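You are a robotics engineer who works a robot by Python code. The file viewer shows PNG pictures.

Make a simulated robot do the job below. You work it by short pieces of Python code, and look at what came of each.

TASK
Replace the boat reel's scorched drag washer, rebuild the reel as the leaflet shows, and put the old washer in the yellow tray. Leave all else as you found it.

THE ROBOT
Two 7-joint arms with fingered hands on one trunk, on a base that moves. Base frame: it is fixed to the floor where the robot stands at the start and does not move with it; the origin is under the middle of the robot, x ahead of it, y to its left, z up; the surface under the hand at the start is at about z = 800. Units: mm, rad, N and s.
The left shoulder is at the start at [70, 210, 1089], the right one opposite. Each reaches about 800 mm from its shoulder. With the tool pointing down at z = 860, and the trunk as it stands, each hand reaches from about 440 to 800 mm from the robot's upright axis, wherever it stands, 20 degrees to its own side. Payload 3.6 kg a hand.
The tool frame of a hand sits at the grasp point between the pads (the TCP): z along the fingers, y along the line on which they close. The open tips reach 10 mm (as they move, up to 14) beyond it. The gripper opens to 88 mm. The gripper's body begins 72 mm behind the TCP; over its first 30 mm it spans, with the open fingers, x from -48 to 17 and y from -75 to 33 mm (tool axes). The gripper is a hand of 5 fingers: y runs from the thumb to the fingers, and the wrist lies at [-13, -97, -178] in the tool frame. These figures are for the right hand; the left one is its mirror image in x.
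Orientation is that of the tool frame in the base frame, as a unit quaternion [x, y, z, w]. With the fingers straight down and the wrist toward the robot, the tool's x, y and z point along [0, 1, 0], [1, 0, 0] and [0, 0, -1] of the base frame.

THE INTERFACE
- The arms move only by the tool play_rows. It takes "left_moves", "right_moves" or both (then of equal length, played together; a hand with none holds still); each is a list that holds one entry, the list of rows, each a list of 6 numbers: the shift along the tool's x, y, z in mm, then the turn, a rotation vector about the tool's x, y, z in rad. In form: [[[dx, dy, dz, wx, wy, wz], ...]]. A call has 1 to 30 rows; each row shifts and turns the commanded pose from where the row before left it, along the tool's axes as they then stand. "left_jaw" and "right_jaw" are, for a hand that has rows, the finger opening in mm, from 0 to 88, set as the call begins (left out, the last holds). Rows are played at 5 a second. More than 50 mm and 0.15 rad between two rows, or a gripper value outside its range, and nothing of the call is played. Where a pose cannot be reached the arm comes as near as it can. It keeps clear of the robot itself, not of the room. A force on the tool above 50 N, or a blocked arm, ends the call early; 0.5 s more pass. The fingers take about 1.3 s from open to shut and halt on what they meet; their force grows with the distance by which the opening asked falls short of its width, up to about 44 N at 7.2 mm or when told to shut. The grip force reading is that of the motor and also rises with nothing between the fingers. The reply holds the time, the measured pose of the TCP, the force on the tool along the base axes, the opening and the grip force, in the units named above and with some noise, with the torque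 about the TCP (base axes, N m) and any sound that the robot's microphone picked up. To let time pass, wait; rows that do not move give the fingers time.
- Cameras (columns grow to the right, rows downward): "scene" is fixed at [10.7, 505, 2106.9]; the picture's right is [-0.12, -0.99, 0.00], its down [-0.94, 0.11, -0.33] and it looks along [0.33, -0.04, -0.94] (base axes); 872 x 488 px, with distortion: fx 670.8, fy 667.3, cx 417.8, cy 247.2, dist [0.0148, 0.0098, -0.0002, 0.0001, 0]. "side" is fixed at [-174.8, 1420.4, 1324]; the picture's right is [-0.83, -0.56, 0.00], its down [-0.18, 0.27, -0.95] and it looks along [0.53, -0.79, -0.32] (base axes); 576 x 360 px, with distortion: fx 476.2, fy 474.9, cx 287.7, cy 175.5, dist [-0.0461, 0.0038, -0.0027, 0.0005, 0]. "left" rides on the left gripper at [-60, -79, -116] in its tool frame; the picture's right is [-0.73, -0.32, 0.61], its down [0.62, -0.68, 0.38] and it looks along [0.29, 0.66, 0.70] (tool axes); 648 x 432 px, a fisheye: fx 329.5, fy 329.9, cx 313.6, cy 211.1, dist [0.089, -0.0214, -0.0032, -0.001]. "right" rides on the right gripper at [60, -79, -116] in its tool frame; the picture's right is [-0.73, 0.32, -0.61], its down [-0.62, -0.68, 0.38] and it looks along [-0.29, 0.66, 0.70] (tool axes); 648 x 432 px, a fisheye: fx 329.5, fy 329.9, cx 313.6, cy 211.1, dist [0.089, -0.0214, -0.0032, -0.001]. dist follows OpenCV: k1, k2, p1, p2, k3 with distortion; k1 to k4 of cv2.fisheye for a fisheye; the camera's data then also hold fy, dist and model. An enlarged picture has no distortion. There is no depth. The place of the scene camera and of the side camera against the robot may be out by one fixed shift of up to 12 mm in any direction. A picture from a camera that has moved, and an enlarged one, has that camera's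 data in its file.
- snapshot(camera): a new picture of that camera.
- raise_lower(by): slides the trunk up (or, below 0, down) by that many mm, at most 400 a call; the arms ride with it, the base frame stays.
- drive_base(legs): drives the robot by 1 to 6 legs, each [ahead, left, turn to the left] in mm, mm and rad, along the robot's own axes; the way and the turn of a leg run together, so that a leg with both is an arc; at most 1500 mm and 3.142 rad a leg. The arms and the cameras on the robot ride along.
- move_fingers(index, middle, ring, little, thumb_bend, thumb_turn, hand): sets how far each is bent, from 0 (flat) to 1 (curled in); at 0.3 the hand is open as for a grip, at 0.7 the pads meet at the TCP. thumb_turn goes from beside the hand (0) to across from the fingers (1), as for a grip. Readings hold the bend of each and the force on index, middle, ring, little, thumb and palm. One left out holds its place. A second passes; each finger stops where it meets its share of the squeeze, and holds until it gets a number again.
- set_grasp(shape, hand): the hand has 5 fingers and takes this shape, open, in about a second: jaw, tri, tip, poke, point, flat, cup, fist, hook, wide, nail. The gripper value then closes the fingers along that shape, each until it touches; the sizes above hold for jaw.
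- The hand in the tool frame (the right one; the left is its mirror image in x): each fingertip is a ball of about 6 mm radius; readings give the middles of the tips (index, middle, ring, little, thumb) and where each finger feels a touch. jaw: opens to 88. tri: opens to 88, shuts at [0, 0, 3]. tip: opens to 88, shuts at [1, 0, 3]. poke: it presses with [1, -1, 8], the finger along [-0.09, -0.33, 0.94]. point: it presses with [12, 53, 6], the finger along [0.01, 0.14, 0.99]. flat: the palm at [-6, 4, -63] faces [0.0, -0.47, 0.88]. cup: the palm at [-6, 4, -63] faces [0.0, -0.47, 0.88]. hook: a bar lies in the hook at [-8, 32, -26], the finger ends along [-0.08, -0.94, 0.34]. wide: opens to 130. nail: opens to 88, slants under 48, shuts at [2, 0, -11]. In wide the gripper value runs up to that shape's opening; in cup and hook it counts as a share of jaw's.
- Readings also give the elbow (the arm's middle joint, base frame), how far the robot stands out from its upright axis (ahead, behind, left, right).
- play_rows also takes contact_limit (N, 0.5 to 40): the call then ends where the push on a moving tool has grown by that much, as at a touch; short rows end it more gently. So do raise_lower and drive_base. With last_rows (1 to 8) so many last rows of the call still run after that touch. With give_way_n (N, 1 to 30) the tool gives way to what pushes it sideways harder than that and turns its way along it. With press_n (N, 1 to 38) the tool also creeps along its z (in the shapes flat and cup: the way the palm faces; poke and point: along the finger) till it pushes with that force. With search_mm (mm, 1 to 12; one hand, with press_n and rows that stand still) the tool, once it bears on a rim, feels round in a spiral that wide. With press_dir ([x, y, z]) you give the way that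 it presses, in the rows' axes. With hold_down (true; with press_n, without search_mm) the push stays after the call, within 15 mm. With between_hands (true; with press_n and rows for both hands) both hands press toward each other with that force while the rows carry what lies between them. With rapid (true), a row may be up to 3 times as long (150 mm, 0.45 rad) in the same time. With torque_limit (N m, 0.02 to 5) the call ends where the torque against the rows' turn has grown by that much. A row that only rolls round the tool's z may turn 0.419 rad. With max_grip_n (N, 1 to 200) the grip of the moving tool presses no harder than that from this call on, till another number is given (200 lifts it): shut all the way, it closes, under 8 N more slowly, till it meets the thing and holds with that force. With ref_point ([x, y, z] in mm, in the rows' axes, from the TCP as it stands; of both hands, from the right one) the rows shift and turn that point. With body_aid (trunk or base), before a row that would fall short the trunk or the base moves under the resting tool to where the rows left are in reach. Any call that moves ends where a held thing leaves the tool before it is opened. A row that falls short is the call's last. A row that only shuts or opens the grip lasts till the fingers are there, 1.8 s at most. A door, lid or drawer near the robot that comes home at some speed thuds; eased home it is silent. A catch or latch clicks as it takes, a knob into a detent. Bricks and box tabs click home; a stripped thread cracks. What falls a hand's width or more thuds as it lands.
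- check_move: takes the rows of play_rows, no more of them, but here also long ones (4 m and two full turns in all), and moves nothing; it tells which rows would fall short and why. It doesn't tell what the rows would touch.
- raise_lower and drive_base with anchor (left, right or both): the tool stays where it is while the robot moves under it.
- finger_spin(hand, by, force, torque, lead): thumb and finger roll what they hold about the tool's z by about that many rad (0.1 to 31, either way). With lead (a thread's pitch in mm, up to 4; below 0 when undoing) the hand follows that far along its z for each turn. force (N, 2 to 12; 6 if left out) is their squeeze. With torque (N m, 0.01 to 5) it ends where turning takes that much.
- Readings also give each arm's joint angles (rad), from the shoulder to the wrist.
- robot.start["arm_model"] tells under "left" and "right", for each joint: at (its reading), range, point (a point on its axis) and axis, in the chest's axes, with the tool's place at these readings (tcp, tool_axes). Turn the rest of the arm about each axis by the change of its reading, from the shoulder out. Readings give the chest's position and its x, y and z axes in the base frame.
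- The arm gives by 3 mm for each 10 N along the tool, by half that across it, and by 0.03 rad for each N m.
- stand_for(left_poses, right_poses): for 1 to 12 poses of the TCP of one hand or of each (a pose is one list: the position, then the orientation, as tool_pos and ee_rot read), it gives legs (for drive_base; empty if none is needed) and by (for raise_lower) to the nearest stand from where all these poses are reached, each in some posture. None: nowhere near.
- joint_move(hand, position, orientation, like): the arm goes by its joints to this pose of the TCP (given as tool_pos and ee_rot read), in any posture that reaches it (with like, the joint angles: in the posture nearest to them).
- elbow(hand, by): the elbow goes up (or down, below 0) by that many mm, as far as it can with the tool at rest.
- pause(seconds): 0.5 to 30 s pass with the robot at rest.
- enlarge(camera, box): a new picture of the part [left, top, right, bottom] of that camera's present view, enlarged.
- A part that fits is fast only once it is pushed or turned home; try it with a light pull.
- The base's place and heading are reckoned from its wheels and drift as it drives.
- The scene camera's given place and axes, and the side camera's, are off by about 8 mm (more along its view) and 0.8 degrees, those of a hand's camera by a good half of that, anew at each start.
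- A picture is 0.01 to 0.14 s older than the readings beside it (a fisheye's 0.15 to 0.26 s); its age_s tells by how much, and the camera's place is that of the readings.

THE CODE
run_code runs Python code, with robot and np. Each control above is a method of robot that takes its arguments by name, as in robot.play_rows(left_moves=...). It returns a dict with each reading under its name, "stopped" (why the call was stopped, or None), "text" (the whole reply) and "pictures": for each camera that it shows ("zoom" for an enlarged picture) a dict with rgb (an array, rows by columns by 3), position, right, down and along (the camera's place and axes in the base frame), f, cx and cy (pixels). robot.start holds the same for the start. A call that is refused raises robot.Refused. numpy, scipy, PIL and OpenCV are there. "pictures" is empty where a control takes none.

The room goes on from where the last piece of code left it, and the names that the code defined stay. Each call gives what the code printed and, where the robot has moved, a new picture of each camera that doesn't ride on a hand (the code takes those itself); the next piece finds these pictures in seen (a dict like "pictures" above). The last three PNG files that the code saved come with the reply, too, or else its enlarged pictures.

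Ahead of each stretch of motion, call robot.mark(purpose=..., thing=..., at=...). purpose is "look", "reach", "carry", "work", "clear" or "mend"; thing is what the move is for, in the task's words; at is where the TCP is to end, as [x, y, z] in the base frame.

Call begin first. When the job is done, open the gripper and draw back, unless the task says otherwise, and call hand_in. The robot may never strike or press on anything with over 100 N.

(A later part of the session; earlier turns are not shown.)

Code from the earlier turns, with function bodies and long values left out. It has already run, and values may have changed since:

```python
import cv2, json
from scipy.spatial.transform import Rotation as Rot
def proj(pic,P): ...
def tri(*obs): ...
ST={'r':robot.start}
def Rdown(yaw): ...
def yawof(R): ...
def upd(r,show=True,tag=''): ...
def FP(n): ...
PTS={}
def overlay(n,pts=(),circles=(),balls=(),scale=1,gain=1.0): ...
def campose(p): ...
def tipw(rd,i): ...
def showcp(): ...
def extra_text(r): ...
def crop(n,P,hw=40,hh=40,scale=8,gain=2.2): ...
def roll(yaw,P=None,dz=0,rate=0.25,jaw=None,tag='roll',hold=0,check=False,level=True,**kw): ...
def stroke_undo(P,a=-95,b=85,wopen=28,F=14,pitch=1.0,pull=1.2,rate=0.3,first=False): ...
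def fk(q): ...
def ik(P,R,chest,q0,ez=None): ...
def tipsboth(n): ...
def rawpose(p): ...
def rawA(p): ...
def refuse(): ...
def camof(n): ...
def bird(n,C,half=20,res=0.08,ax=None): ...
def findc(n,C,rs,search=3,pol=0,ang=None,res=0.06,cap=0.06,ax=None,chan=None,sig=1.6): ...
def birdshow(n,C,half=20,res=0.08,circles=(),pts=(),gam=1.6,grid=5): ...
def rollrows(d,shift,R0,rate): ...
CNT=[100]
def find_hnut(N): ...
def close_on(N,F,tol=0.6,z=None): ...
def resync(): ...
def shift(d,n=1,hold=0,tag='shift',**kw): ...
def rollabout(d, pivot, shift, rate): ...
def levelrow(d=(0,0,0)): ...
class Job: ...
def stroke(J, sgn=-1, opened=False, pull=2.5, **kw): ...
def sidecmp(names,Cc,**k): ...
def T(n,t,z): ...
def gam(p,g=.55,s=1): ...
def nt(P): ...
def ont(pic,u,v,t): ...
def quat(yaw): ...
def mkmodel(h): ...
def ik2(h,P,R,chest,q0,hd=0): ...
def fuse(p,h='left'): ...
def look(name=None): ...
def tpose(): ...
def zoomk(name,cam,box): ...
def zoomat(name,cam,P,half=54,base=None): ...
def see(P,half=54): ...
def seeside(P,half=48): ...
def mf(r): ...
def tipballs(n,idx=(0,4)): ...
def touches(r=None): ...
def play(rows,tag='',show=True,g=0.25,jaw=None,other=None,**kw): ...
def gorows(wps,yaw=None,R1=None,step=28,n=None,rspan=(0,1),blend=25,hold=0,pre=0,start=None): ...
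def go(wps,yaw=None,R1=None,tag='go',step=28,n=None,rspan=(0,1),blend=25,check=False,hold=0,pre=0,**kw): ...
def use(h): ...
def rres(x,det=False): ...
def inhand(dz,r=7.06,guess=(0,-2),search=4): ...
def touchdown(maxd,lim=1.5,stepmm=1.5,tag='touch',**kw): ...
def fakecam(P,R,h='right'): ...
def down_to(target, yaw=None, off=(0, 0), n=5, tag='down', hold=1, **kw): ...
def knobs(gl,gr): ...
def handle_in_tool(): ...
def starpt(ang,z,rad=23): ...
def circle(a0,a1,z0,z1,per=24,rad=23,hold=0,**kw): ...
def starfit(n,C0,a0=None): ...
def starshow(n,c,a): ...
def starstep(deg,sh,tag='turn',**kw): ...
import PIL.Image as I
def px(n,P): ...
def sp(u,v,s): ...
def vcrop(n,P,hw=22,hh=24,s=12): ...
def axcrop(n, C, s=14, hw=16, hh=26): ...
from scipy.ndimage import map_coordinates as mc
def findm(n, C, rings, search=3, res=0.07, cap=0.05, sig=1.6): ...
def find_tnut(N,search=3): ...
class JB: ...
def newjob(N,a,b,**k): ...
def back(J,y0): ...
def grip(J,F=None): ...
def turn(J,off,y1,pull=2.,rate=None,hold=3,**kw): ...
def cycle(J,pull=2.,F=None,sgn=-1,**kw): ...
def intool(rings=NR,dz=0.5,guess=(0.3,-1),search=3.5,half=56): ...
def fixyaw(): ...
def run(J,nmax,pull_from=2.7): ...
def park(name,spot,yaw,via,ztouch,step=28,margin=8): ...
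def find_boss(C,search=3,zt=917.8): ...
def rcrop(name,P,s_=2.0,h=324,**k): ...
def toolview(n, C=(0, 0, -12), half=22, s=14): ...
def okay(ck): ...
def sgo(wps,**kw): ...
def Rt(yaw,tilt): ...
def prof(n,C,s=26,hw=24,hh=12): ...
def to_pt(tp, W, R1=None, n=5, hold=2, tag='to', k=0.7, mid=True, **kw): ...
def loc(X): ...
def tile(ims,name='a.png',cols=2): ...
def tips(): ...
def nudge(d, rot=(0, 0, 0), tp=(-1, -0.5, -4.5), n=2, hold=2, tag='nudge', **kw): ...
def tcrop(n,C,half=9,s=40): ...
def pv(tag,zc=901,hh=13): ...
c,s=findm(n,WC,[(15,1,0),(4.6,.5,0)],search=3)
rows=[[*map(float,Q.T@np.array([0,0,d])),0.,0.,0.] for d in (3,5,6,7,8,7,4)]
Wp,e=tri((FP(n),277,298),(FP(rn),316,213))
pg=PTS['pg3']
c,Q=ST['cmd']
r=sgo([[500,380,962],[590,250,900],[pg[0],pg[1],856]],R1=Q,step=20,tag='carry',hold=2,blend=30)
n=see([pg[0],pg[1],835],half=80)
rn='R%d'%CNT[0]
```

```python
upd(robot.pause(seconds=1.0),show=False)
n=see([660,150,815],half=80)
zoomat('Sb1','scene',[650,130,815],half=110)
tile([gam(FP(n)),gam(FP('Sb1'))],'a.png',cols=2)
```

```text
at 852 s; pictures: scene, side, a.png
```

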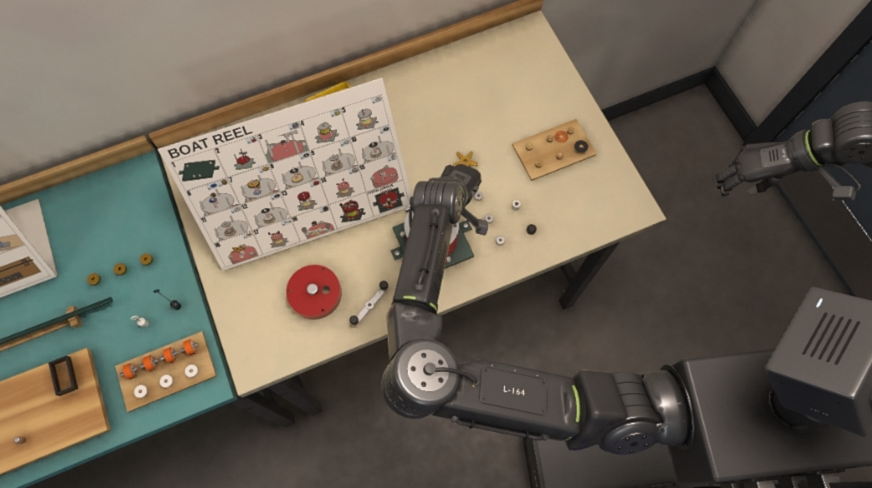

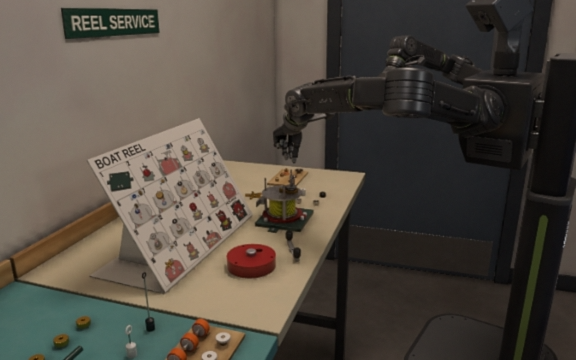

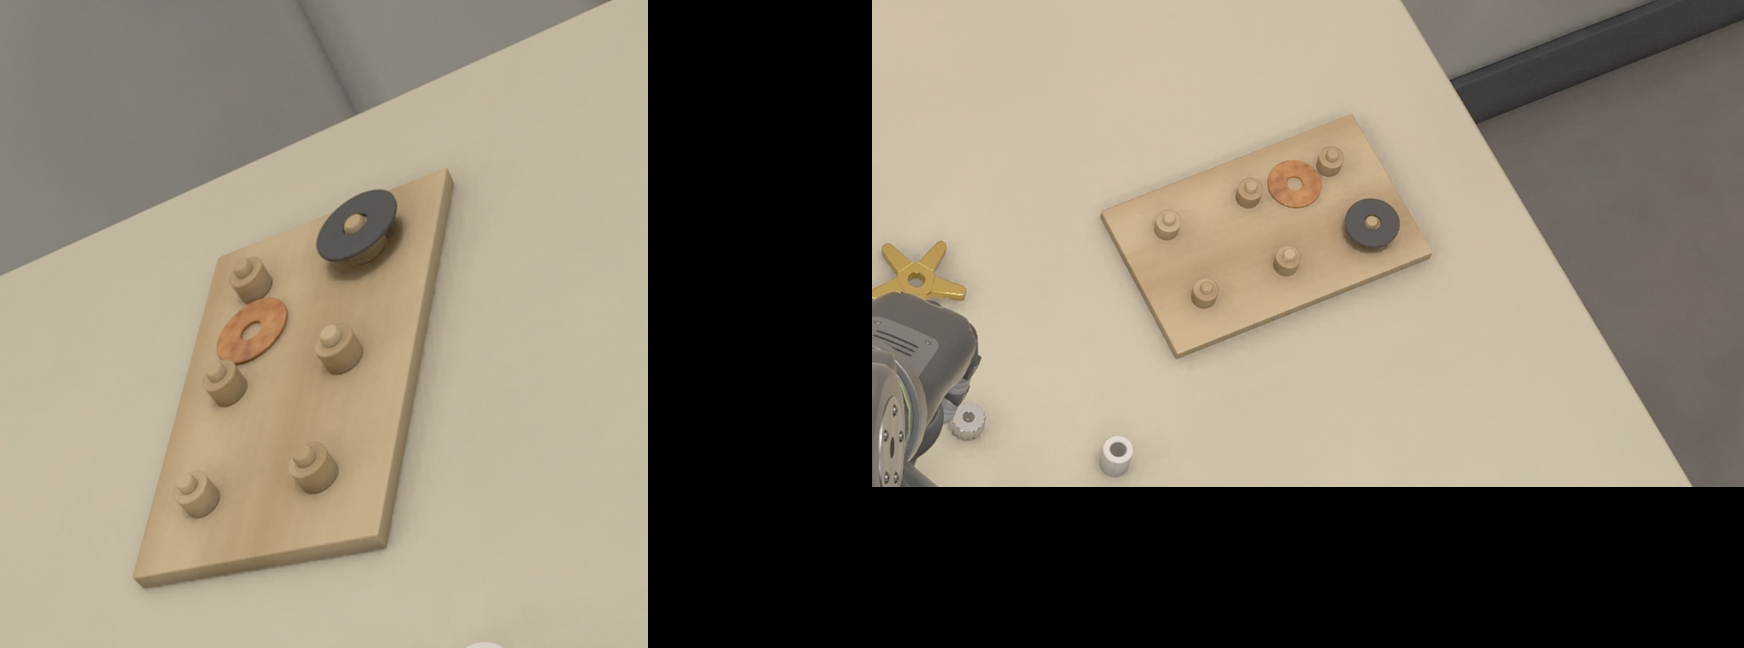

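```python
nfar=n
pg=PTS['pg5'];robot.mark(purpose='reach',thing='new drag washer',at=[653.3,97.6,823.5])
resync()
r=sgo([[590,230,915],[pg[0]-3,pg[1]+6,872],[pg[0],pg[1],850]],R1=Rdown(np.radians(-32)),step=28,tag='toNew',hold=2,blend=25,jaw=36,max_grip_n=2)
n=see([pg[0],pg[1],821],half=66)
def fitw(ns,C,R=15.,th=2.,dz=3,search=3,bore=4.6):
    # flat ring: far half by its top edge, near half by its lower edge
    from scipy.optimize import minimize
    G=[]
    for k in ns:
        q=FP(k);L=cv2.GaussianBlur(np.log(np.asarray(q['rgb']).astype(np.float32).mean(2)+12),(0,0),1.3);gy,gx=np.gradient(L);G.append((q,gx,gy))
    a=np.radians(np.arange(0,360,3));U=np.c_[np.cos(a),np.sin(a),0*a]
    def sc(C,R=R):
        t=0
        for q,gx,gy in G:
            d=q['position']-C;d[2]=0;d/=np.linalg.norm(d);near=U@d>0
            X=C+R*U-np.outer(near,[0,0,th]);uv=proj(q,X);nv=proj(q,X+.2*U)-uv
            tv=np.roll(uv,-1,0)-np.roll(uv,1,0);nv2=np.c_[tv[:,1],-tv[:,0]];nv2*=np.sign((nv2*nv).sum(1))[:,None];nv2/=np.linalg.norm(nv2,axis=1)[:,None]
            g=mc(gx,[uv[:,1],uv[:,0]],order=1)*nv2[:,0]+mc(gy,[uv[:,1],uv[:,0]],order=1)*nv2[:,1]
            t+=np.tanh(np.abs(g)/.15)[np.abs(U@d)>.12].mean()
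        return t/len(G)
    C=np.array(C,float);q=G[0][0];v=C-q['position'];v/=abs(v[2]);best=[]
    for z in np.arange(-dz,dz+.1,1.):
        for x in np.arange(-search,search+.1,.4):
            for y in np.arange(-search,search+.1,.4):
                X=C-v*z+[x,y,0];best.append((sc(X),tuple(X)))
    best.sort(reverse=True);out=[]
    for s,X in best[:4]:
        m=minimize(lambda X:-sc(X),np.array(X),method='Nelder-Mead',options=dict(initial_simplex=np.array(X)+np.r_[np.zeros((1,3)),np.eye(3)*.3],xatol=.01,fatol=1e-4));out.append((-m.fun,tuple(m.x)))
    s,X=max(out);return np.array(X),round(s,2)
NW,s=fitw([n],[pg[0],pg[1],821.4]);print(NW,s)
tile([gam(overlay(n,circles=[(NW,15),(NW-[0,0,2],15),(NW,4.6)])),gam(overlay(nfar,circles=[(NW,15),(NW-[0,0,2],15)]))],'a.png',cols=2)
```

```text
Traceback (most recent call last):
  File "code213", line 4, in <module>
    r=sgo([[590,230,915],[pg[0]-3,pg[1]+6,872],[pg[0],pg[1],850]],R1=Rdown(np.radians(-32)),step=28,tag='toNew',hold=2,blend=25,jaw=36,max_grip_n=2)
  File "code152", line 5, in sgo
    if not okay(ck): raise RuntimeError(ck)
                     ^^^^^^^^^^^^^^^^^^^^^^
RuntimeError: left hand would fall short: row 13, 14, 15, 16 (row 13: joint 1, 2 at its end (1 is at the shoulder); short by 28.0 mm and 0.0 rad; another posture of the arm reaches the last pose; with body_aid the robot looks for a place from which the rows are in reach)
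at 852 s; pictures: scene, side
```

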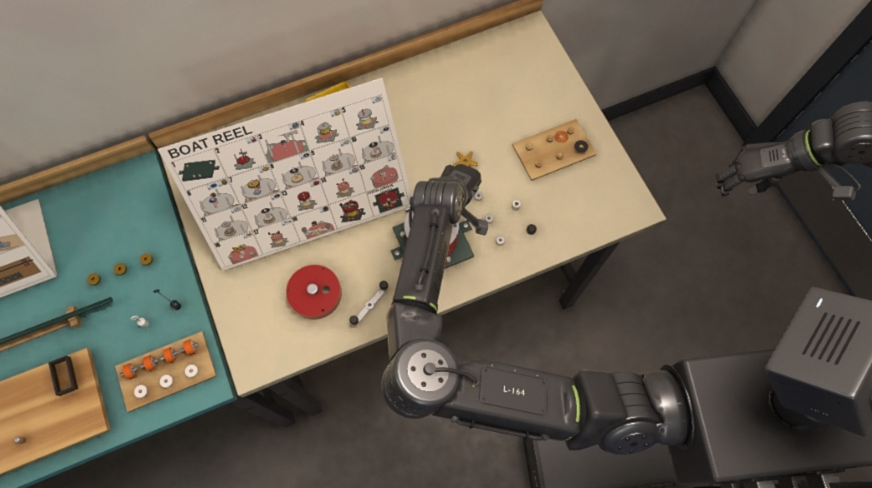

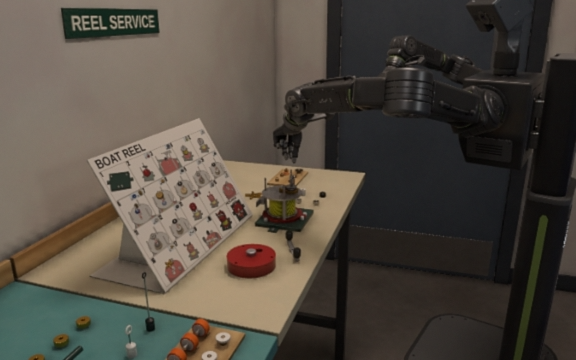

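```python
r=ST['r'];print(r['left_joint angles'],r['left_elbow'],r['chest position'])
am=robot.start['arm_model']['left'];print(am.keys() if isinstance(am,dict) else type(am))
try:
    for j in am['joints']: print(j['range'])
except Exception as e: print(am)
for y in (-60,-45,-32,-15,0,15,30):
    print(y,go([[590,230,915],[pg[0]-3,pg[1]+6,872],[pg[0],pg[1],820]],yaw=y,check=True)[:150])
```

```text
[-0.457, 1.883, 0.354, 1.778, 2.039, -0.759, -0.354] [140.9, 499.4, 1179.3] [1.9, 1.1, 1094.2]
dict_keys(['at', 'range', 'point', 'axis', 'slides', 'tcp', 'tool_axes'])
{'at': [0.77789, 2.02528, -0.35675, 2.12581, 1.86855, -1.17112, 0.38153], 'range': [[-1.15192, 2.96706], [-0.40143, 2.56563], [-2.56563, 2.56563], [0.03491, 2.51327], [-2.86234, 2.86234], [-1.41372, 1.41372], [-3.00197, 3.00197]], 'point': [[68.0, 140.4, 0.5], [68.0, 208.4, 0.6], [39.6, 291.0, 29.5], [-0.8, 488.3, 109.6], [90.5, 480.8, 143.1], [272.0, 412.8, 183.8], [305.2, 412.9, 139.9]], 'axis': [[0.0, -1.0, -0.0018], [0.7111, -0.0012, 0.7031], [0.3087, -0.8979, -0.3138], [0.3436, 0.4129, -0.8435], [-0.9165, 0.3435, -0.2052], [-0.2968, -0.9275, -0.2271], [-0.6038, -0.002, 0.7971]], 'slides': [False, False, False, False, False, False, False], 'tcp': [369.3, 400.6, 6.2], 'tool_axes': [[0.0, 1.0, 0.0025], [1.0, 0.0, 0.0025], [0.0025, 0.0025, -1.0]]}
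-60 left hand would fall short: row 13, 14, 15, 16, 17, 18 (row 13: joint 1, 2 at its end (1 is at the shoulder); short by 23.0 mm and 0.035 rad; another 
-45 left hand would fall short: row 13, 14, 15, 16, 17, 18 (row 13: joint 1, 2 at its end (1 is at the shoulder); short by 15.0 mm and 0.017 rad; another 
-32 left hand would fall short: row 13, 14, 15, 16, 17, 18 (row 13: joint 1, 2 at its end (1 is at the shoulder); short by 11.0 mm and 0.0 rad; another po
-15 left hand would fall short: row 13, 14, 15, 16, 17, 18 (row 13: joint 1, 2 at its end (1 is at the shoulder); short by 12.0 mm and 0.017 rad; another 
0 left hand would fall short: row 13, 14, 15, 16, 17, 18 (row 13: joint 1, 2 at its end (1 is at the shoulder); short by 17.0 mm and 0.017 rad; another 
15 left hand would fall short: row 13, 14, 15, 16, 17, 18 (row 13: joint 1, 2 at its end (1 is at the shoulder); short by 25.0 mm and 0.052 rad; another 
30 left hand would fall short: row 12, 13, 14, 15, 16, 17, 18 (row 12: joint 1, 2 at its end (1 is at the shoulder); short by 9.0 mm and 0.017 rad; anoth
at 852 s; pictures: scene, side
```

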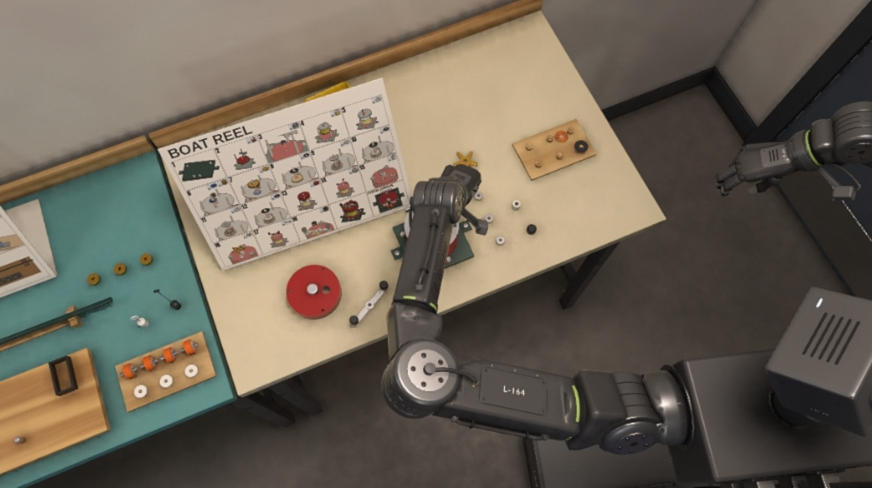

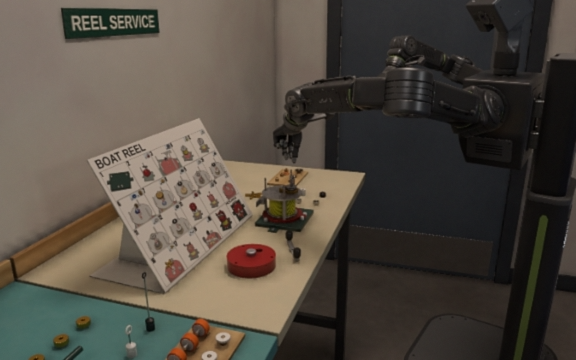

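```python
AM=robot.start['arm_model']['left'];q0=np.array(AM['at']);RG=np.array(AM['range']);PT=np.array(AM['point']);AX=np.array(AM['axis'])
def fk(q,chest=None):
    chest=np.array(ST['r']['chest position']) if chest is None else chest
    R=np.eye(3);t=np.zeros(3);pts=[]
    for i in range(7):
        pts.append(R@PT[i]+t);Ri=Rot.from_rotvec(AX[i]/np.linalg.norm(AX[i])*(q[i]-q0[i])).as_matrix()
        t=t+R@(PT[i]-Ri@PT[i]);R=R@Ri
    return R@np.array(AM['tcp'])+t+chest,R@np.array(AM['tool_axes']).T,np.array(pts)+chest
p,R_,pts=fk(np.array(r['left_joint angles']));print(p,np.degrees(yawof(R_)),pts[3],pts[4],r['left_elbow'])
from scipy.optimize import least_squares
def ik(P,Rg,q,ez=None,chest=None):
    def res(x):
        p,R,pts=fk(x,chest);e=[*(p-P),*(200*Rot.from_matrix(Rg.T@R).as_rotvec())]
        e.append(0.2*(pts[3][2]-ez) if ez is not None else 0);return np.r_[e,0.3*(x-q)]
    s=least_squares(res,np.clip(q,RG[:,0]+1e-3,RG[:,1]-1e-3),bounds=(RG[:,0],RG[:,1]));p,R,pts=fk(s.x,chest)
    return s.x,np.linalg.norm(p-P),pts[3]
qn=np.array(r['left_joint angles'])
for y in (-32,0):
  for ez in (900,950,1000,1050,1100,1150,1200):
    q,e,el=ik(np.array([653.3,97.6,823]),Rdown(np.radians(y)),qn,ez);print(y,ez,np.round(q,2),round(e,1),np.round(el))
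```

```text
[502.34 374.51 958.15] -31.77613026441078 [ 140.15  498.18 1176.58] [ 237.29  496.66 1167.85] [140.9, 499.4, 1179.3]
-32 900 [-1.15  2.57  0.7   1.64  1.31 -0.24  0.8 ] 68.5 [ 323.  361. 1184.]
-32 950 [-1.15  2.57  0.7   1.64  1.31 -0.24  0.8 ] 68.5 [ 323.  361. 1184.]
-32 1000 [-1.15  2.57  0.7   1.64  1.31 -0.24  0.8 ] 68.6 [ 323.  361. 1184.]
-32 1050 [-1.15  2.57  0.7   1.64  1.31 -0.24  0.8 ] 68.6 [ 323.  361. 1184.]
-32 1100 [-1.15  2.57  0.7   1.64  1.31 -0.24  0.8 ] 68.6 [ 323.  361. 1184.]
-32 1150 [-1.15  2.57  0.7   1.64  1.31 -0.24  0.8 ] 68.6 [ 323.  361. 1184.]
-32 1200 [-1.15  2.57  0.7   1.64  1.31 -0.24  0.8 ] 68.6 [ 323.  361. 1184.]
0 900 [-1.15  2.57  0.74  1.72  0.96 -0.54  1.58] 74.9 [ 323.  360. 1185.]
0 950 [-1.15  2.57  0.75  1.72  0.97 -0.54  1.58] 74.9 [ 323.  360. 1185.]
0 1000 [-1.15  2.57  0.75  1.72  0.97 -0.54  1.58] 75.0 [ 323.  360. 1185.]
0 1050 [-1.15  2.57  0.75  1.71  0.97 -0.54  1.58] 75.0 [ 323.  360. 1185.]
0 1100 [-1.15  2.57  0.75  1.71  0.97 -0.54  1.58] 75.0 [ 323.  360. 1185.]
0 1150 [-1.15  2.57  0.75  1.71  0.97 -0.54  1.58] 75.0 [ 323.  360. 1185.]
0 1200 [-1.15  2.57  0.75  1.71  0.97 -0.54  1.58] 75.1 [ 323.  360. 1185.]
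at 852 s; pictures: none, as the robot has not moved
```

```python
rng=np.random.default_rng(0)
def sols(P,Rg,chest=None,N=40):
    out=[]
    for i in range(N):
        q=RG[:,0]+(RG[:,1]-RG[:,0])*rng.random(7)
        def res(x):
            p,R,pts=fk(x,chest);return np.r_[p-P,200*Rot.from_matrix(Rg.T@R).as_rotvec()]
        s=least_squares(res,q,bounds=(RG[:,0],RG[:,1]),max_nfev=60)
        if s.cost<1: out.append((fk(s.x,chest)[2][3],s.x,np.minimum(s.x-RG[:,0],RG[:,1]-s.x).min()))
    return sorted(out,key=lambda o:o[0][2])
for y in (-32,):
    for el,q,m in sols(np.array([653.3,97.6,823]),Rdown(np.radians(y)),N=50): print(y,np.round(el),np.round(q,2),round(m,2))
print(robot.stand_for(left_poses=[[653.3,97.6,823,*Rot.from_matrix(Rdown(np.radians(-32))).as_quat()]])['text'])
```

```text
-32 [309. 217. 900.] [ 0.79  0.05 -0.24  1.25  0.42 -1.39 -0.3 ] 0.02
-32 [313. 245. 909.] [ 0.83  0.15 -0.4   1.25 -2.58  1.35  2.95] 0.05
-32 [315. 252. 912.] [ 0.84  0.18 -0.44  1.25 -2.55  1.33  2.98] 0.03
-32 [329. 309. 961.] [ 1.03  0.4  -0.92  1.25  0.92 -1.12  0.07] 0.29
-32 [335. 323. 987.] [ 1.14  0.46 -1.13  1.25  1.05 -1.02  0.15] 0.39
-32 [ 340.  330. 1010.] [ 1.24  0.49 -1.31  1.25  1.15 -0.93  0.2 ] 0.48
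-32 [ 344.  334. 1029.] [ 1.32  0.51 -1.46  1.25  1.23 -0.86  0.24] 0.55
-32 [ 351.  332. 1067.] [ 1.49  0.5  -1.75  1.25  1.39 -0.71  0.29] 0.7
-32 [ 352.  332. 1070.] [ 1.5   0.5  -1.78  1.25 -1.73  0.7  -2.85] 0.16
-32 [ 354.  328. 1086.] [ 1.57  0.48 -1.9   1.25  1.49 -0.63  0.31] 0.67
-32 [ 357.  323. 1101.] [ 1.63  0.46 -2.01  1.25 -1.57  0.57 -2.83] 0.17
-32 [ 358.  317. 1112.] [ 1.68  0.44 -2.1   1.25  1.64 -0.52  0.31] 0.47
-32 [ 363.  282. 1157.] [ 1.85  0.3  -2.48  1.25 -1.05  0.3  -2.99] 0.01
-32 [ 363.  279. 1160.] [ 1.87  0.28 -2.5   1.25  2.15 -0.29  0.12] 0.06
legs: [[75.0, 0.0, 0.0]]
by: 0.0
at 852 s; pictures: scene, side
```

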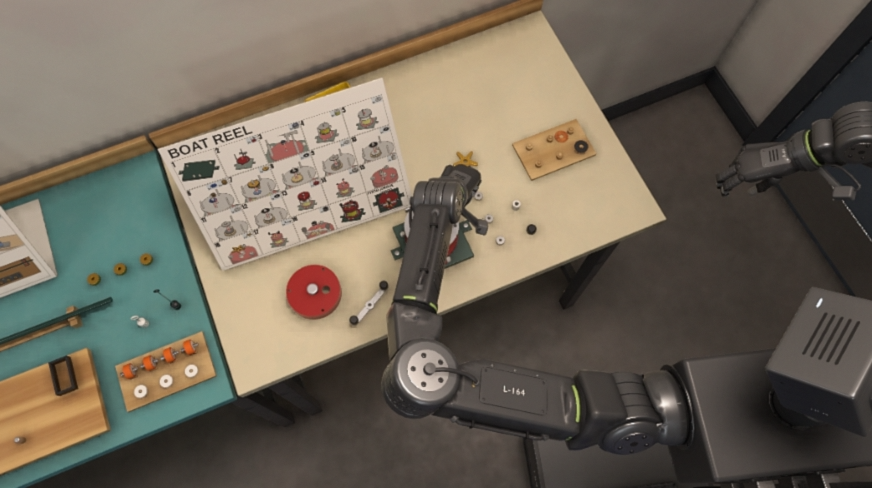

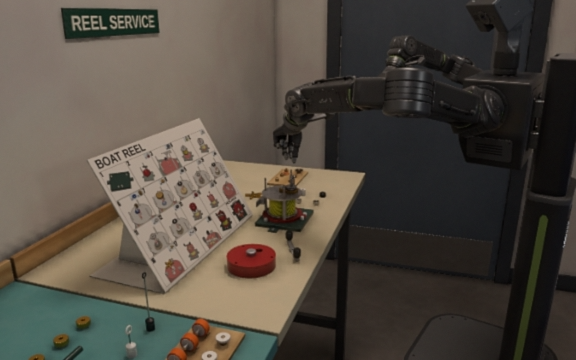

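```python
robot.mark(purpose='reach',thing='new drag washer',at=[653.3,97.6,823.5])
r=upd(robot.elbow(hand='left',by=-170),show=False);resync();print(r['left_joint angles'],r['left_elbow'],r['stopped'],tpose()[0])
print(go([[590,230,915],[pg[0]-3,pg[1]+6,872],[pg[0],pg[1],820]],yaw=-32,check=True)[:150])
```

```text
[-1.012, 1.73, 1.068, 1.78, 1.817, -0.953, -0.258] [139.6, 507.9, 1123.4] None [504.27 375.28 958.3 ]
left hand would fall short: row 13, 14, 15, 16, 17, 18 (row 13: joint 1, 2 at its end (1 is at the shoulder); short by 11.0 mm and 0.0 rad; another po
at 853 s; pictures: scene, side
```

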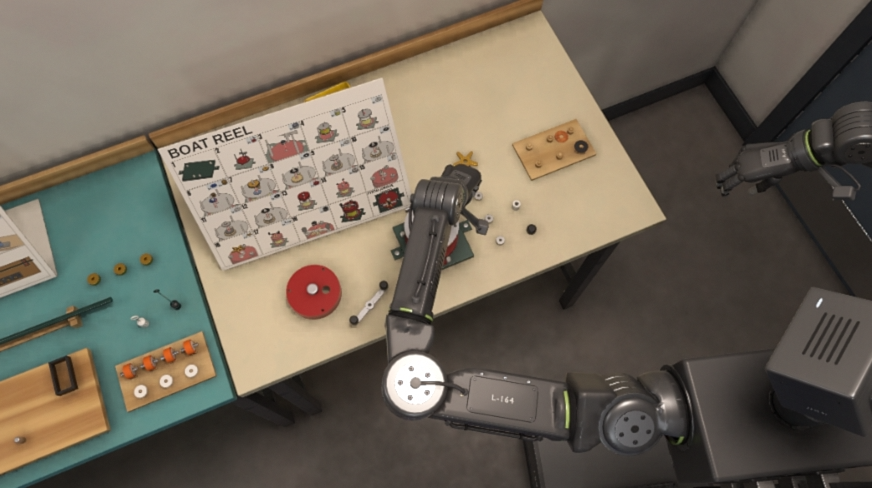

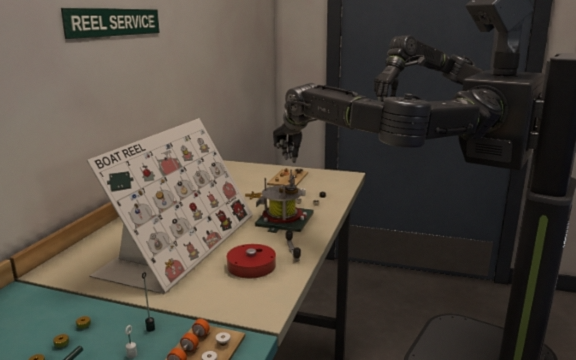

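```python
qn=np.array(ST['r']['left_joint angles'])
for tgt in ([600,215,950],[640,125,910],[653,98,880]):
  for ez in (1000,1060):
    qg,e,el=ik(np.array(tgt,float),Rdown(np.radians(-32)),np.array([1.2,.5,-1.3,1.25,1.15,-.93,.2]),ez)
    print(tgt,ez,np.round(qg,2),round(e,1),np.round(el))
    for s in np.linspace(0,1,8)[1:-1]:
        p,R_,pts=fk(qn+(qg-qn)*s);print('    ',np.round(p),np.round(R_[:,2],2),'elb',np.round(pts[3]))
```

```text
[600, 215, 950] 1000 [ 1.08  0.74 -0.71  1.59  1.15 -1.41  0.03] 0.0 [ 292.  402. 1001.]
     [481. 442. 955.] [ 0.02  0.01 -1.  ] elb [ 102.  516. 1102.]
     [464. 476. 932.] [ 0.   -0.04 -1.  ] elb [  83.  516. 1064.]
     [466. 471. 901.] [-0.01 -0.12 -0.99] elb [  89.  508. 1020.]
     [491. 432. 878.] [-0.04 -0.19 -0.98] elb [121. 492. 982.]
     [529. 368. 876.] [-0.06 -0.2  -0.98] elb [172. 468. 962.]
     [569. 291. 902.] [-0.06 -0.14 -0.99] elb [233. 438. 967.]
[600, 215, 950] 1060 [ 1.35  0.88 -1.15  1.59  1.37 -1.18  0.11] 0.0 [ 284.  429. 1060.]
     [485. 433. 953.] [ 0.02 -0.02 -1.  ] elb [ 106.  515. 1106.]
     [474. 458. 930.] [ 0.01 -0.09 -1.  ] elb [  90.  516. 1074.]
     [481. 445. 903.] [-0.   -0.18 -0.98] elb [  99.  511. 1036.]
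     [507. 400. 885.] [-0.02 -0.25 -0.97] elb [ 132.  498. 1006.]
     [542. 336. 887.] [-0.05 -0.25 -0.97] elb [181. 480. 997.]
     [575. 268. 911.] [-0.05 -0.17 -0.98] elb [ 237.  456. 1015.]
[640, 125, 910] 1000 [ 1.16  0.52 -0.91  1.4   1.04 -1.28  0.12] 0.0 [ 332.  341. 1000.]
     [479. 459. 944.] [ 0.02 -0.01 -1.  ] elb [  96.  517. 1094.]
     [462. 496. 902.] [ 0.01 -0.09 -1.  ] elb [  77.  514. 1045.]
     [471. 479. 851.] [-0.02 -0.21 -0.98] elb [ 90. 499. 991.]
     [509. 415. 816.] [-0.06 -0.29 -0.96] elb [134. 473. 948.]
     [561. 321. 815.] [-0.1  -0.3  -0.95] elb [200. 437. 932.]
     [608. 218. 849.] [-0.09 -0.2  -0.98] elb [271. 392. 949.]
[640, 125, 910] 1060 [ 1.41  0.62 -1.34  1.4   1.29 -1.05  0.23] 0.0 [ 334.  365. 1060.]
     [482. 450. 941.] [ 0.02 -0.05 -1.  ] elb [  99.  516. 1097.]
     [472. 475. 898.] [ 0.01 -0.16 -0.99] elb [  84.  514. 1051.]
     [488. 446. 851.] [-0.01 -0.3  -0.96] elb [ 102.  502. 1001.]
     [528. 372. 824.] [-0.05 -0.38 -0.92] elb [150. 479. 967.]
     [573. 277. 829.] [-0.1  -0.37 -0.92] elb [217. 447. 963.]
     [611. 186. 861.] [-0.1  -0.24 -0.97] elb [284. 408. 995.]
[653, 98, 880] 1000 [ 1.18  0.45 -1.02  1.3   1.04 -1.17  0.14] 0.0 [ 341.  322. 1000.]
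     [479. 465. 939.] [ 0.02 -0.02 -1.  ] elb [  94.  517. 1092.]
     [462. 504. 888.] [ 0.01 -0.12 -0.99] elb [  75.  513. 1039.]
     [473. 482. 828.] [-0.02 -0.24 -0.97] elb [ 91. 496. 982.]
     [515. 408. 787.] [-0.06 -0.33 -0.94] elb [138. 466. 938.]
     [570. 303. 784.] [-0.11 -0.33 -0.94] elb [208. 426. 923.]
     [619. 192. 818.] [-0.11 -0.22 -0.97] elb [281. 377. 945.]
[653, 98, 880] 1060 [ 1.43  0.53 -1.46  1.3   1.3  -0.94  0.25] 0.0 [ 347.  340. 1060.]
     [482. 456. 934.] [ 0.02 -0.07 -1.  ] elb [  97.  517. 1093.]
     [471. 481. 881.] [ 0.02 -0.2  -0.98] elb [  82.  513. 1043.]
     [490. 444. 825.] [-0.01 -0.35 -0.94] elb [103. 497. 989.]
     [534. 358. 793.] [-0.06 -0.44 -0.9 ] elb [157. 470. 954.]
     [581. 251. 797.] [-0.12 -0.42 -0.9 ] elb [228. 432. 952.]
     [619. 156. 829.] [-0.12 -0.27 -0.96] elb [298. 388. 989.]
at 853 s; pictures: none, as the robot has not moved
```

```python
robot.mark(purpose='mend',thing='arm posture for the new drag washer',at=[460.,420.,970.])
r=sgo([[458,415,970]],R1=Rdown(np.radians(-32)),step=22,tag='back',jaw=36,max_grip_n=2)
print(r['left_joint angles'],r['left_elbow'])
```

```text
[back] t=855.0 P=[458.15 414.71 969.67] err=[ 0.15 -0.29 -0.33] yaw=-31.8 tilt=[4. 1.] F=[ 1.3  0.2 -0.3] Mz=-0.03 open=36.0 ff=[0.0, 0.0, 0.0, 0.1, 0.1] elb=1095 
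[-0.922, 1.552, 1.096, 1.829, 1.806, -1.122, -0.342] [93.4, 516.4, 1095.4]
at 855 s; pictures: scene, side
```

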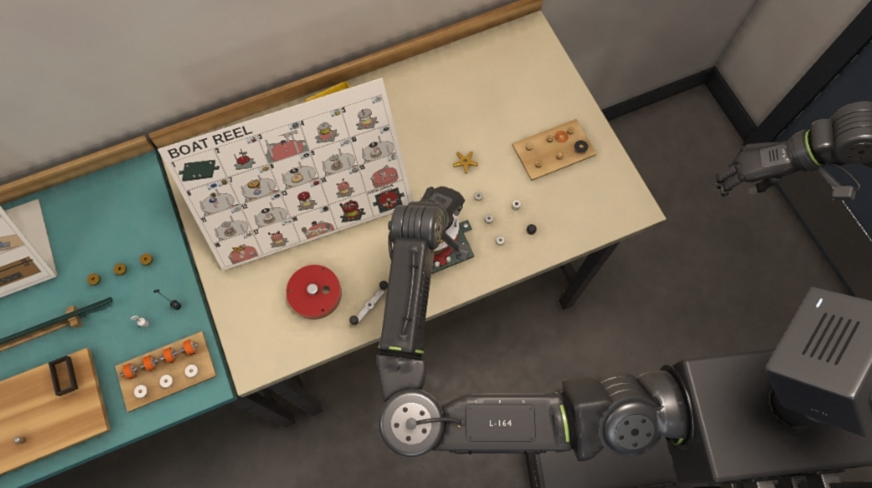

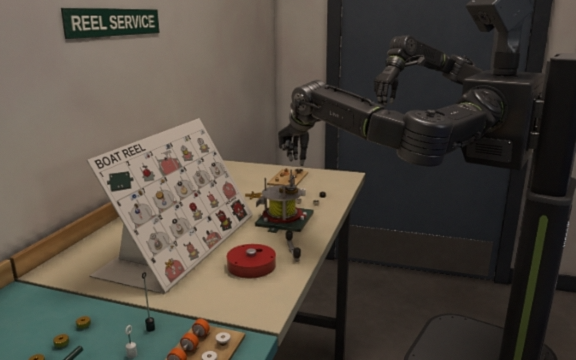

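```python
r=upd(robot.elbow(hand='left',by=-60),show=False);resync();print(r['left_joint angles'],r['left_elbow'],r['stopped'],tpose()[0])
for wp in ([[490,340,960],[590,210,915],[pg[0]-3,pg[1]+6,872],[pg[0],pg[1],820]],[[480,300,930],[590,170,890],[pg[0]-3,pg[1]+6,862],[pg[0],pg[1],820]]):
    print(go(wp,yaw=-32,check=True)[:150])
```

```text
[-0.922, 1.553, 1.096, 1.827, 1.806, -1.124, -0.342] [93.4, 516.4, 1095.4] None [458.09 414.81 969.72]
every row is in reach
every row is in reach
at 857 s; pictures: scene, side
```

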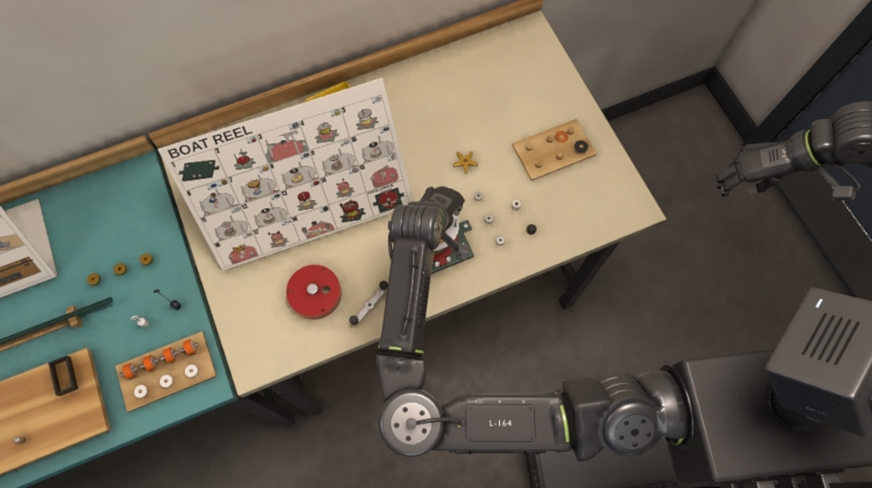

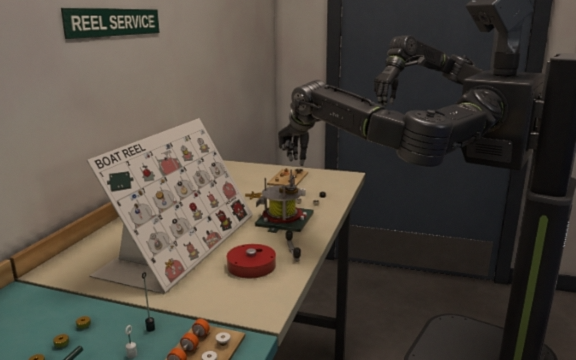

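```python
qn=np.array(ST['r']['left_joint angles'])
for tgt,ez,qi in (([470,330,975],1050,[.5,1.3,-.3,1.83,1.5,-1.2,0]),([480,300,985],1060,[.6,1.3,-.4,1.83,1.5,-1.2,0]),([500,290,975],1050,[.9,1.2,-.6,1.83,1.5,-1.2,0])):
    qg,e,el=ik(np.array(tgt,float),Rdown(np.radians(-32)),np.array(qi),ez)
    print(tgt,ez,np.round(qg,2),round(e,1),np.round(el))
    for s in np.linspace(0,1,8)[1:-1]:
        p,R_,pts=fk(qn+(qg-qn)*s);print('    ',np.round(p),np.round(R_[:,2],2),'elb',np.round(pts[3]))
```

```text
[470, 330, 975] 1050 [ 0.7   1.33 -0.4   1.98  1.55 -1.29 -0.03] 0.0 [ 145.  504. 1050.]
     [451. 416. 969.] [-0.  0. -1.] elb [  89.  516. 1090.]
     [448. 413. 967.] [-0.01 -0.01 -1.  ] elb [  88.  516. 1080.]
     [448. 404. 964.] [-0.01 -0.02 -1.  ] elb [  91.  515. 1069.]
     [451. 390. 962.] [-0.01 -0.03 -1.  ] elb [  99.  513. 1059.]
     [456. 372. 963.] [-0.01 -0.04 -1.  ] elb [ 111.  511. 1052.]
     [463. 352. 968.] [-0.01 -0.03 -1.  ] elb [ 127.  508. 1048.]
[480, 300, 985] 1060 [ 1.    1.3  -0.68  1.99  1.52 -1.29  0.07] 0.0 [ 167.  499. 1060.]
     [450. 416. 969.] [-0.   -0.01 -1.  ] elb [  89.  516. 1088.]
     [448. 410. 965.] [-0.01 -0.03 -1.  ] elb [  88.  516. 1076.]
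     [450. 396. 962.] [-0.02 -0.05 -1.  ] elb [  95.  514. 1064.]
     [456. 376. 961.] [-0.02 -0.07 -1.  ] elb [ 107.  512. 1054.]
     [464. 351. 965.] [-0.02 -0.07 -1.  ] elb [ 125.  508. 1049.]
     [473. 325. 973.] [-0.01 -0.05 -1.  ] elb [ 146.  504. 1050.]
[500, 290, 975] 1050 [ 1.02  1.22 -0.73  1.94  1.47 -1.29  0.07] 0.0 [ 188.  490. 1050.]
     [450. 421. 965.] [-0.   -0.01 -1.  ] elb [  87.  516. 1085.]
     [448. 418. 958.] [-0.01 -0.04 -1.  ] elb [  86.  515. 1069.]
     [453. 404. 951.] [-0.02 -0.07 -1.  ] elb [  94.  513. 1053.]
     [463. 380. 948.] [-0.02 -0.09 -1.  ] elb [ 111.  509. 1040.]
     [475. 351. 951.] [-0.03 -0.09 -1.  ] elb [ 134.  504. 1034.]
     [488. 320. 960.] [-0.02 -0.06 -1.  ] elb [ 160.  497. 1037.]
at 857 s; pictures: none, as the robot has not moved
```

```python
robot.mark(purpose='reach',thing='new drag washer',at=[653.3,97.6,823.5])
tgt=np.array([472,325,983.]);qg,e,el=ik(tgt,Rdown(np.radians(-32)),np.array([.7,1.33,-.4,1.98,1.55,-1.29,0]),1058);print(np.round(qg,2))
r=upd(robot.joint_move(hand='left',position=tgt.tolist(),orientation=Rot.from_matrix(Rdown(np.radians(-32))).as_quat().tolist(),like=[float(x) for x in qg]),show=False);resync()
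print(r['time_s'],r['left_joint angles'],r['left_elbow'],r['stopped'],tpose()[0],extra_text(r))
assert r['left_joint angles'][0]>0.2 and r['left_joint angles'][1]<1.5
r=sgo([[590,190,915],[pg[0]-3,pg[1]+6,872],[pg[0],pg[1],850]],R1=Rdown(np.radians(-32)),step=28,tag='toNew',hold=2,blend=25)
print(r['left_joint angles'],r['left_elbow'])
n=see([pg[0],pg[1],821],half=66)
def fitw(ns,C,R=15.,th=2.,dz=3,search=3,bore=4.6):
    # flat ring: far half by its top edge, near half by its lower edge
    from scipy.optimize import minimize
    G=[]
    for k in ns:
        q=FP(k);L=cv2.GaussianBlur(np.log(np.asarray(q['rgb']).astype(np.float32).mean(2)+12),(0,0),1.3);gy,gx=np.gradient(L);G.append((q,gx,gy))
    a=np.radians(np.arange(0,360,3));U=np.c_[np.cos(a),np.sin(a),0*a]
    def sc(C,R=R):
        t=0
        for q,gx,gy in G:
            d=q['position']-C;d[2]=0;d/=np.linalg.norm(d);near=U@d>0
            X=C+R*U-np.outer(near,[0,0,th]);uv=proj(q,X);u0=proj(q,C+R*U);nv=proj(q,C+(R+.2)*U)-u0
            tv=np.roll(u0,-1,0)-np.roll(u0,1,0);nv2=np.c_[tv[:,1],-tv[:,0]];nv2/=np.linalg.norm(nv2,axis=1)[:,None]
            g=mc(gx,[uv[:,1],uv[:,0]],order=1)*nv2[:,0]+mc(gy,[uv[:,1],uv[:,0]],order=1)*nv2[:,1]
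            t+=np.tanh(np.abs(g)/.15)[np.abs(U@d)>.12].mean()
        return t/len(G)
    C=np.array(C,float);q=G[0][0];v=C-q['position'];v/=abs(v[2]);best=[]
    for z in np.arange(-dz,dz+.1,1.5):
        for x in np.arange(-search,search+.1,.4):
            for y in np.arange(-search,search+.1,.4):
                X=C-v*z+[x,y,0];best.append((sc(X),tuple(X)))
    best.sort(reverse=True);out=[]
    for s,X in best[:4]:
        m=minimize(lambda X:-sc(X),np.array(X),method='Nelder-Mead',options=dict(initial_simplex=np.array(X)+np.r_[np.zeros((1,3)),np.eye(3)*.3],xatol=.01,fatol=1e-4));out.append((-m.fun,tuple(m.x)))
    s,X=max(out);return np.array(X),round(s,2)
NW,s=fitw([n],[pg[0],pg[1],821.4]);print(NW,s)
tile([gam(overlay(n,circles=[(NW,15),(NW-[0,0,2],15),(NW,4.6)])),gam(overlay(nfar,circles=[(NW,15),(NW-[0,0,2],15)]))],'a.png',cols=2)
```

```text
[ 0.83  1.34 -0.51  1.98  1.56 -1.29 -0.01]
860.3 [-0.74, 1.721, 0.89, 1.991, 1.744, -1.007, -0.019] [132.9, 513.3, 1132.9] None [470.68 325.29 985.09] []
Traceback (most recent call last):
  File "code222", line 5, in <module>
    assert r['left_joint angles'][0]>0.2 and r['left_joint angles'][1]<1.5
           ^^^^^^^^^^^^^^^^^^^^^^^^^^^^^^^^^^^^^^^^^^^^^^^^^^^^^^^^^^^^^^^
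AssertionError
at 860 s; pictures: scene, side
```

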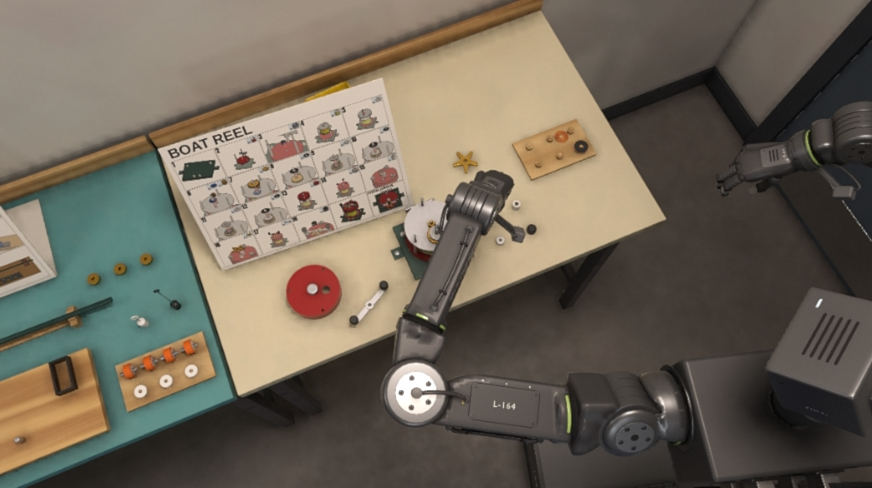

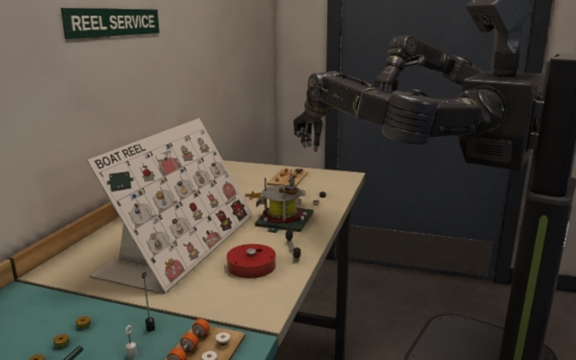

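```python
qn=np.array(ST['r']['left_joint angles'])
for cz in (1094,1000,950,900,850):
    for y in (-32,-15):
        q,e,el=ik(np.array([653.3,97.6,823]),Rdown(np.radians(y)),np.array([-1.1,2.5,.7,1.6,1.3,-.3,.8]),None,chest=np.array([2,1,cz]));print(cz,y,np.round(q,2),round(e,1),np.round(el))
for dx in (60,80,100):
    q,e,el=ik(np.array([653.3,97.6,823]),Rdown(np.radians(-32)),np.array([-1.1,2.5,.7,1.6,1.3,-.3,.8]),None,chest=np.array([2+dx,1,1094]));print('dx',dx,np.round(q,2),round(e,1),np.round(el))
for tgt,ez in (([645,115,985],1090),([645,115,985],1130)):
    qg,e,el=ik(np.array(tgt,float),Rdown(np.radians(-32)),np.array([1.5,.6,-1.4,1.4,1.3,-1.,.2]),ez)
    print(tgt,ez,np.round(qg,2),round(e,1),np.round(el))
    for s in np.linspace(0,1,8)[1:-1]:
        p,R_,pts=fk(qn+(qg-qn)*s);print('    ',np.round(p),np.round(R_[:,2],2),'elb',np.round(pts[3]))
```

```text
1094 -32 [-1.15  2.57  0.7   1.64  1.31 -0.24  0.8 ] 68.4 [ 323.  361. 1184.]
1094 -15 [-1.15  2.57  0.72  1.68  1.02 -0.4   1.31] 70.2 [ 323.  360. 1184.]
1000 -32 [-1.15  2.57  0.92  1.52  1.69 -0.49  0.4 ] 30.3 [ 324.  357. 1095.]
1000 -15 [-1.15  2.57  0.95  1.59  1.36 -0.61  0.94] 32.7 [ 324.  356. 1096.]
950 -32 [-1.15  2.57  1.06  1.46  1.76 -0.65  0.31] 20.2 [ 323.  355. 1049.]
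950 -15 [-1.15  2.57  1.09  1.53  1.46 -0.76  0.82] 22.7 [ 323.  355. 1049.]
900 -32 [-1.15  2.57  1.2   1.4   1.78 -0.81  0.26] 16.1 [ 323.  353. 1002.]
900 -15 [-1.15  2.57  1.23  1.47  1.51 -0.9   0.72] 18.5 [ 323.  353. 1003.]
850 -32 [-1.15  2.57  1.34  1.34  1.77 -0.95  0.23] 16.8 [322. 352. 956.]
850 -15 [-1.15  2.57  1.37  1.42  1.53 -1.03  0.65] 19.0 [321. 352. 957.]
dx 60 [-1.15  2.57  0.7   1.75  1.14 -0.31  0.99] 35.6 [ 383.  360. 1184.]
dx 80 [-1.15  2.57  0.71  1.79  1.07 -0.34  1.07] 25.9 [ 403.  360. 1184.]
dx 100 [-1.15  2.57  0.71  1.84  1.   -0.38  1.15] 17.0 [ 423.  360. 1184.]
[645, 115, 985] 1090 [ 1.52  0.56 -1.26  1.34  1.34 -1.2   0.21] 0.0 [ 345.  350. 1090.]
     [471. 393. 973.] [ 0.02 -0.09 -1.  ] elb [  97.  516. 1096.]
     [478. 419. 941.] [ 0.03 -0.22 -0.97] elb [  94.  512. 1046.]
     [505. 395. 906.] [ 0.01 -0.35 -0.94] elb [ 123.  498. 1000.]
     [546. 332. 890.] [-0.03 -0.42 -0.91] elb [177. 472. 975.]
     [588. 249. 901.] [-0.09 -0.39 -0.92] elb [243. 438. 981.]
     [620. 170. 934.] [-0.09 -0.24 -0.97] elb [ 304.  396. 1022.]
[645, 115, 985] 1130 [ 1.7   0.59 -1.56  1.34  1.52 -1.04  0.23] 0.0 [ 340.  355. 1130.]
     [471. 387. 970.] [ 0.02 -0.12 -0.99] elb [  98.  516. 1096.]
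     [481. 403. 936.] [ 0.03 -0.28 -0.96] elb [  97.  512. 1047.]
     [511. 369. 904.] [ 0.01 -0.42 -0.91] elb [ 130.  497. 1004.]
     [552. 297. 893.] [-0.05 -0.48 -0.87] elb [187. 472. 985.]
     [589. 213. 906.] [-0.11 -0.44 -0.89] elb [ 254.  438. 1001.]
     [617. 145. 937.] [-0.11 -0.27 -0.96] elb [ 310.  398. 1052.]
at 860 s; pictures: none, as the robot has not moved
```

```python
for tgt,ez,qi in (([480,270,920],1040,[.8,1.2,-.7,1.9,1.4,-1.1,0]),([470,250,940],1070,[1.1,1.3,-.9,1.9,1.4,-1.1,0]),([520,220,930],1060,[1.1,1.1,-.9,1.8,1.4,-1.1,0]),([450,300,920],1040,[.5,1.3,-.4,1.9,1.4,-1.1,0])):
    qg,e,el=ik(np.array(tgt,float),Rdown(np.radians(-32)),np.array(qi),ez)
    print(tgt,ez,np.round(qg,2),round(e,1),np.round(el))
    for s in np.linspace(0,1,8)[1:-1]:
        p,R_,pts=fk(qn+(qg-qn)*s);print('    ',np.round(p),np.round(R_[:,2],2),'to reel centre',round(np.hypot(p[0]-490,p[1]-442)))
```

```text
[480, 270, 920] 1040 [ 0.87  1.27 -0.76  2.07  1.36 -1.14  0.16] 0.0 [ 169.  496. 1040.]
     [462. 349. 977.] [ 0.    0.01 -1.  ] to reel centre 97
     [456. 363. 964.] [-0. -0. -1.] to reel centre 86
     [453. 363. 950.] [-0.01 -0.02 -1.  ] to reel centre 87
     [456. 351. 936.] [-0.01 -0.04 -1.  ] to reel centre 97
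     [462. 329. 926.] [-0.02 -0.05 -1.  ] to reel centre 116
     [471. 301. 920.] [-0.01 -0.04 -1.  ] to reel centre 142
[470, 250, 940] 1070 [ 1.2   1.3  -1.07  2.13  1.4  -1.11  0.27] 0.0 [ 174.  498. 1070.]
     [461. 346. 979.] [-0.  0. -1.] to reel centre 100
     [454. 355. 968.] [-0.01 -0.02 -1.  ] to reel centre 94
     [451. 350. 956.] [-0.01 -0.05 -1.  ] to reel centre 100
     [454. 332. 945.] [-0.01 -0.07 -1.  ] to reel centre 116
     [459. 306. 939.] [-0.02 -0.08 -1.  ] to reel centre 139
     [465. 277. 938.] [-0.01 -0.06 -1.  ] to reel centre 167
[520, 220, 930] 1060 [ 1.28  1.11 -1.17  1.96  1.33 -1.12  0.29] 0.0 [ 227.  472. 1060.]
     [463. 358. 975.] [ 0.   -0.02 -1.  ] to reel centre 88
     [460. 371. 958.] [-0.   -0.06 -1.  ] to reel centre 77
     [465. 362. 939.] [-0.01 -0.12 -0.99] to reel centre 84
     [476. 335. 925.] [-0.02 -0.15 -0.99] to reel centre 108
     [492. 296. 919.] [-0.03 -0.15 -0.99] to reel centre 146
     [507. 255. 921.] [-0.03 -0.1  -0.99] to reel centre 188
[450, 300, 920] 1040 [ 0.44  1.36 -0.32  2.13  1.43 -1.14  0.08] 0.0 [ 127.  507. 1040.]
     [461. 342. 978.] [ 0.    0.02 -1.  ] to reel centre 104
     [454. 353. 968.] [-0.    0.02 -1.  ] to reel centre 97
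     [448. 356. 956.] [-0.01  0.01 -1.  ] to reel centre 96
     [445. 351. 945.] [-0.01  0.01 -1.  ] to reel centre 101
     [445. 340. 934.] [-0.01 -0.   -1.  ] to reel centre 112
     [447. 322. 926.] [-0.01 -0.   -1.  ] to reel centre 127
at 860 s; pictures: none, as the robot has not moved
```

```python
robot.mark(purpose='mend',thing='arm posture for the new drag washer',at=[490.,235.,940.])
tgt=np.array([490,235,940.]);qg,e,el=ik(tgt,Rdown(np.radians(-32)),np.array([1.25,1.2,-1.1,2.05,1.38,-1.1,.28]),1075);print(np.round(qg,2))
r=upd(robot.joint_move(hand='left',position=tgt.tolist(),orientation=Rot.from_matrix(Rdown(np.radians(-32))).as_quat().tolist(),like=[float(x) for x in qg]),show=False);resync()
print(r['time_s'],r['left_joint angles'],r['left_elbow'],r['stopped'],tpose()[0],extra_text(r))
```

```text
[ 1.33  1.23 -1.22  2.07  1.38 -1.1   0.3 ]
863.7 [-0.616, 2.143, 0.476, 2.08, 1.665, -0.545, 0.347] [194.0, 458.4, 1225.8] None [489.86 234.14 941.9 ] []
at 864 s; pictures: scene, side
```

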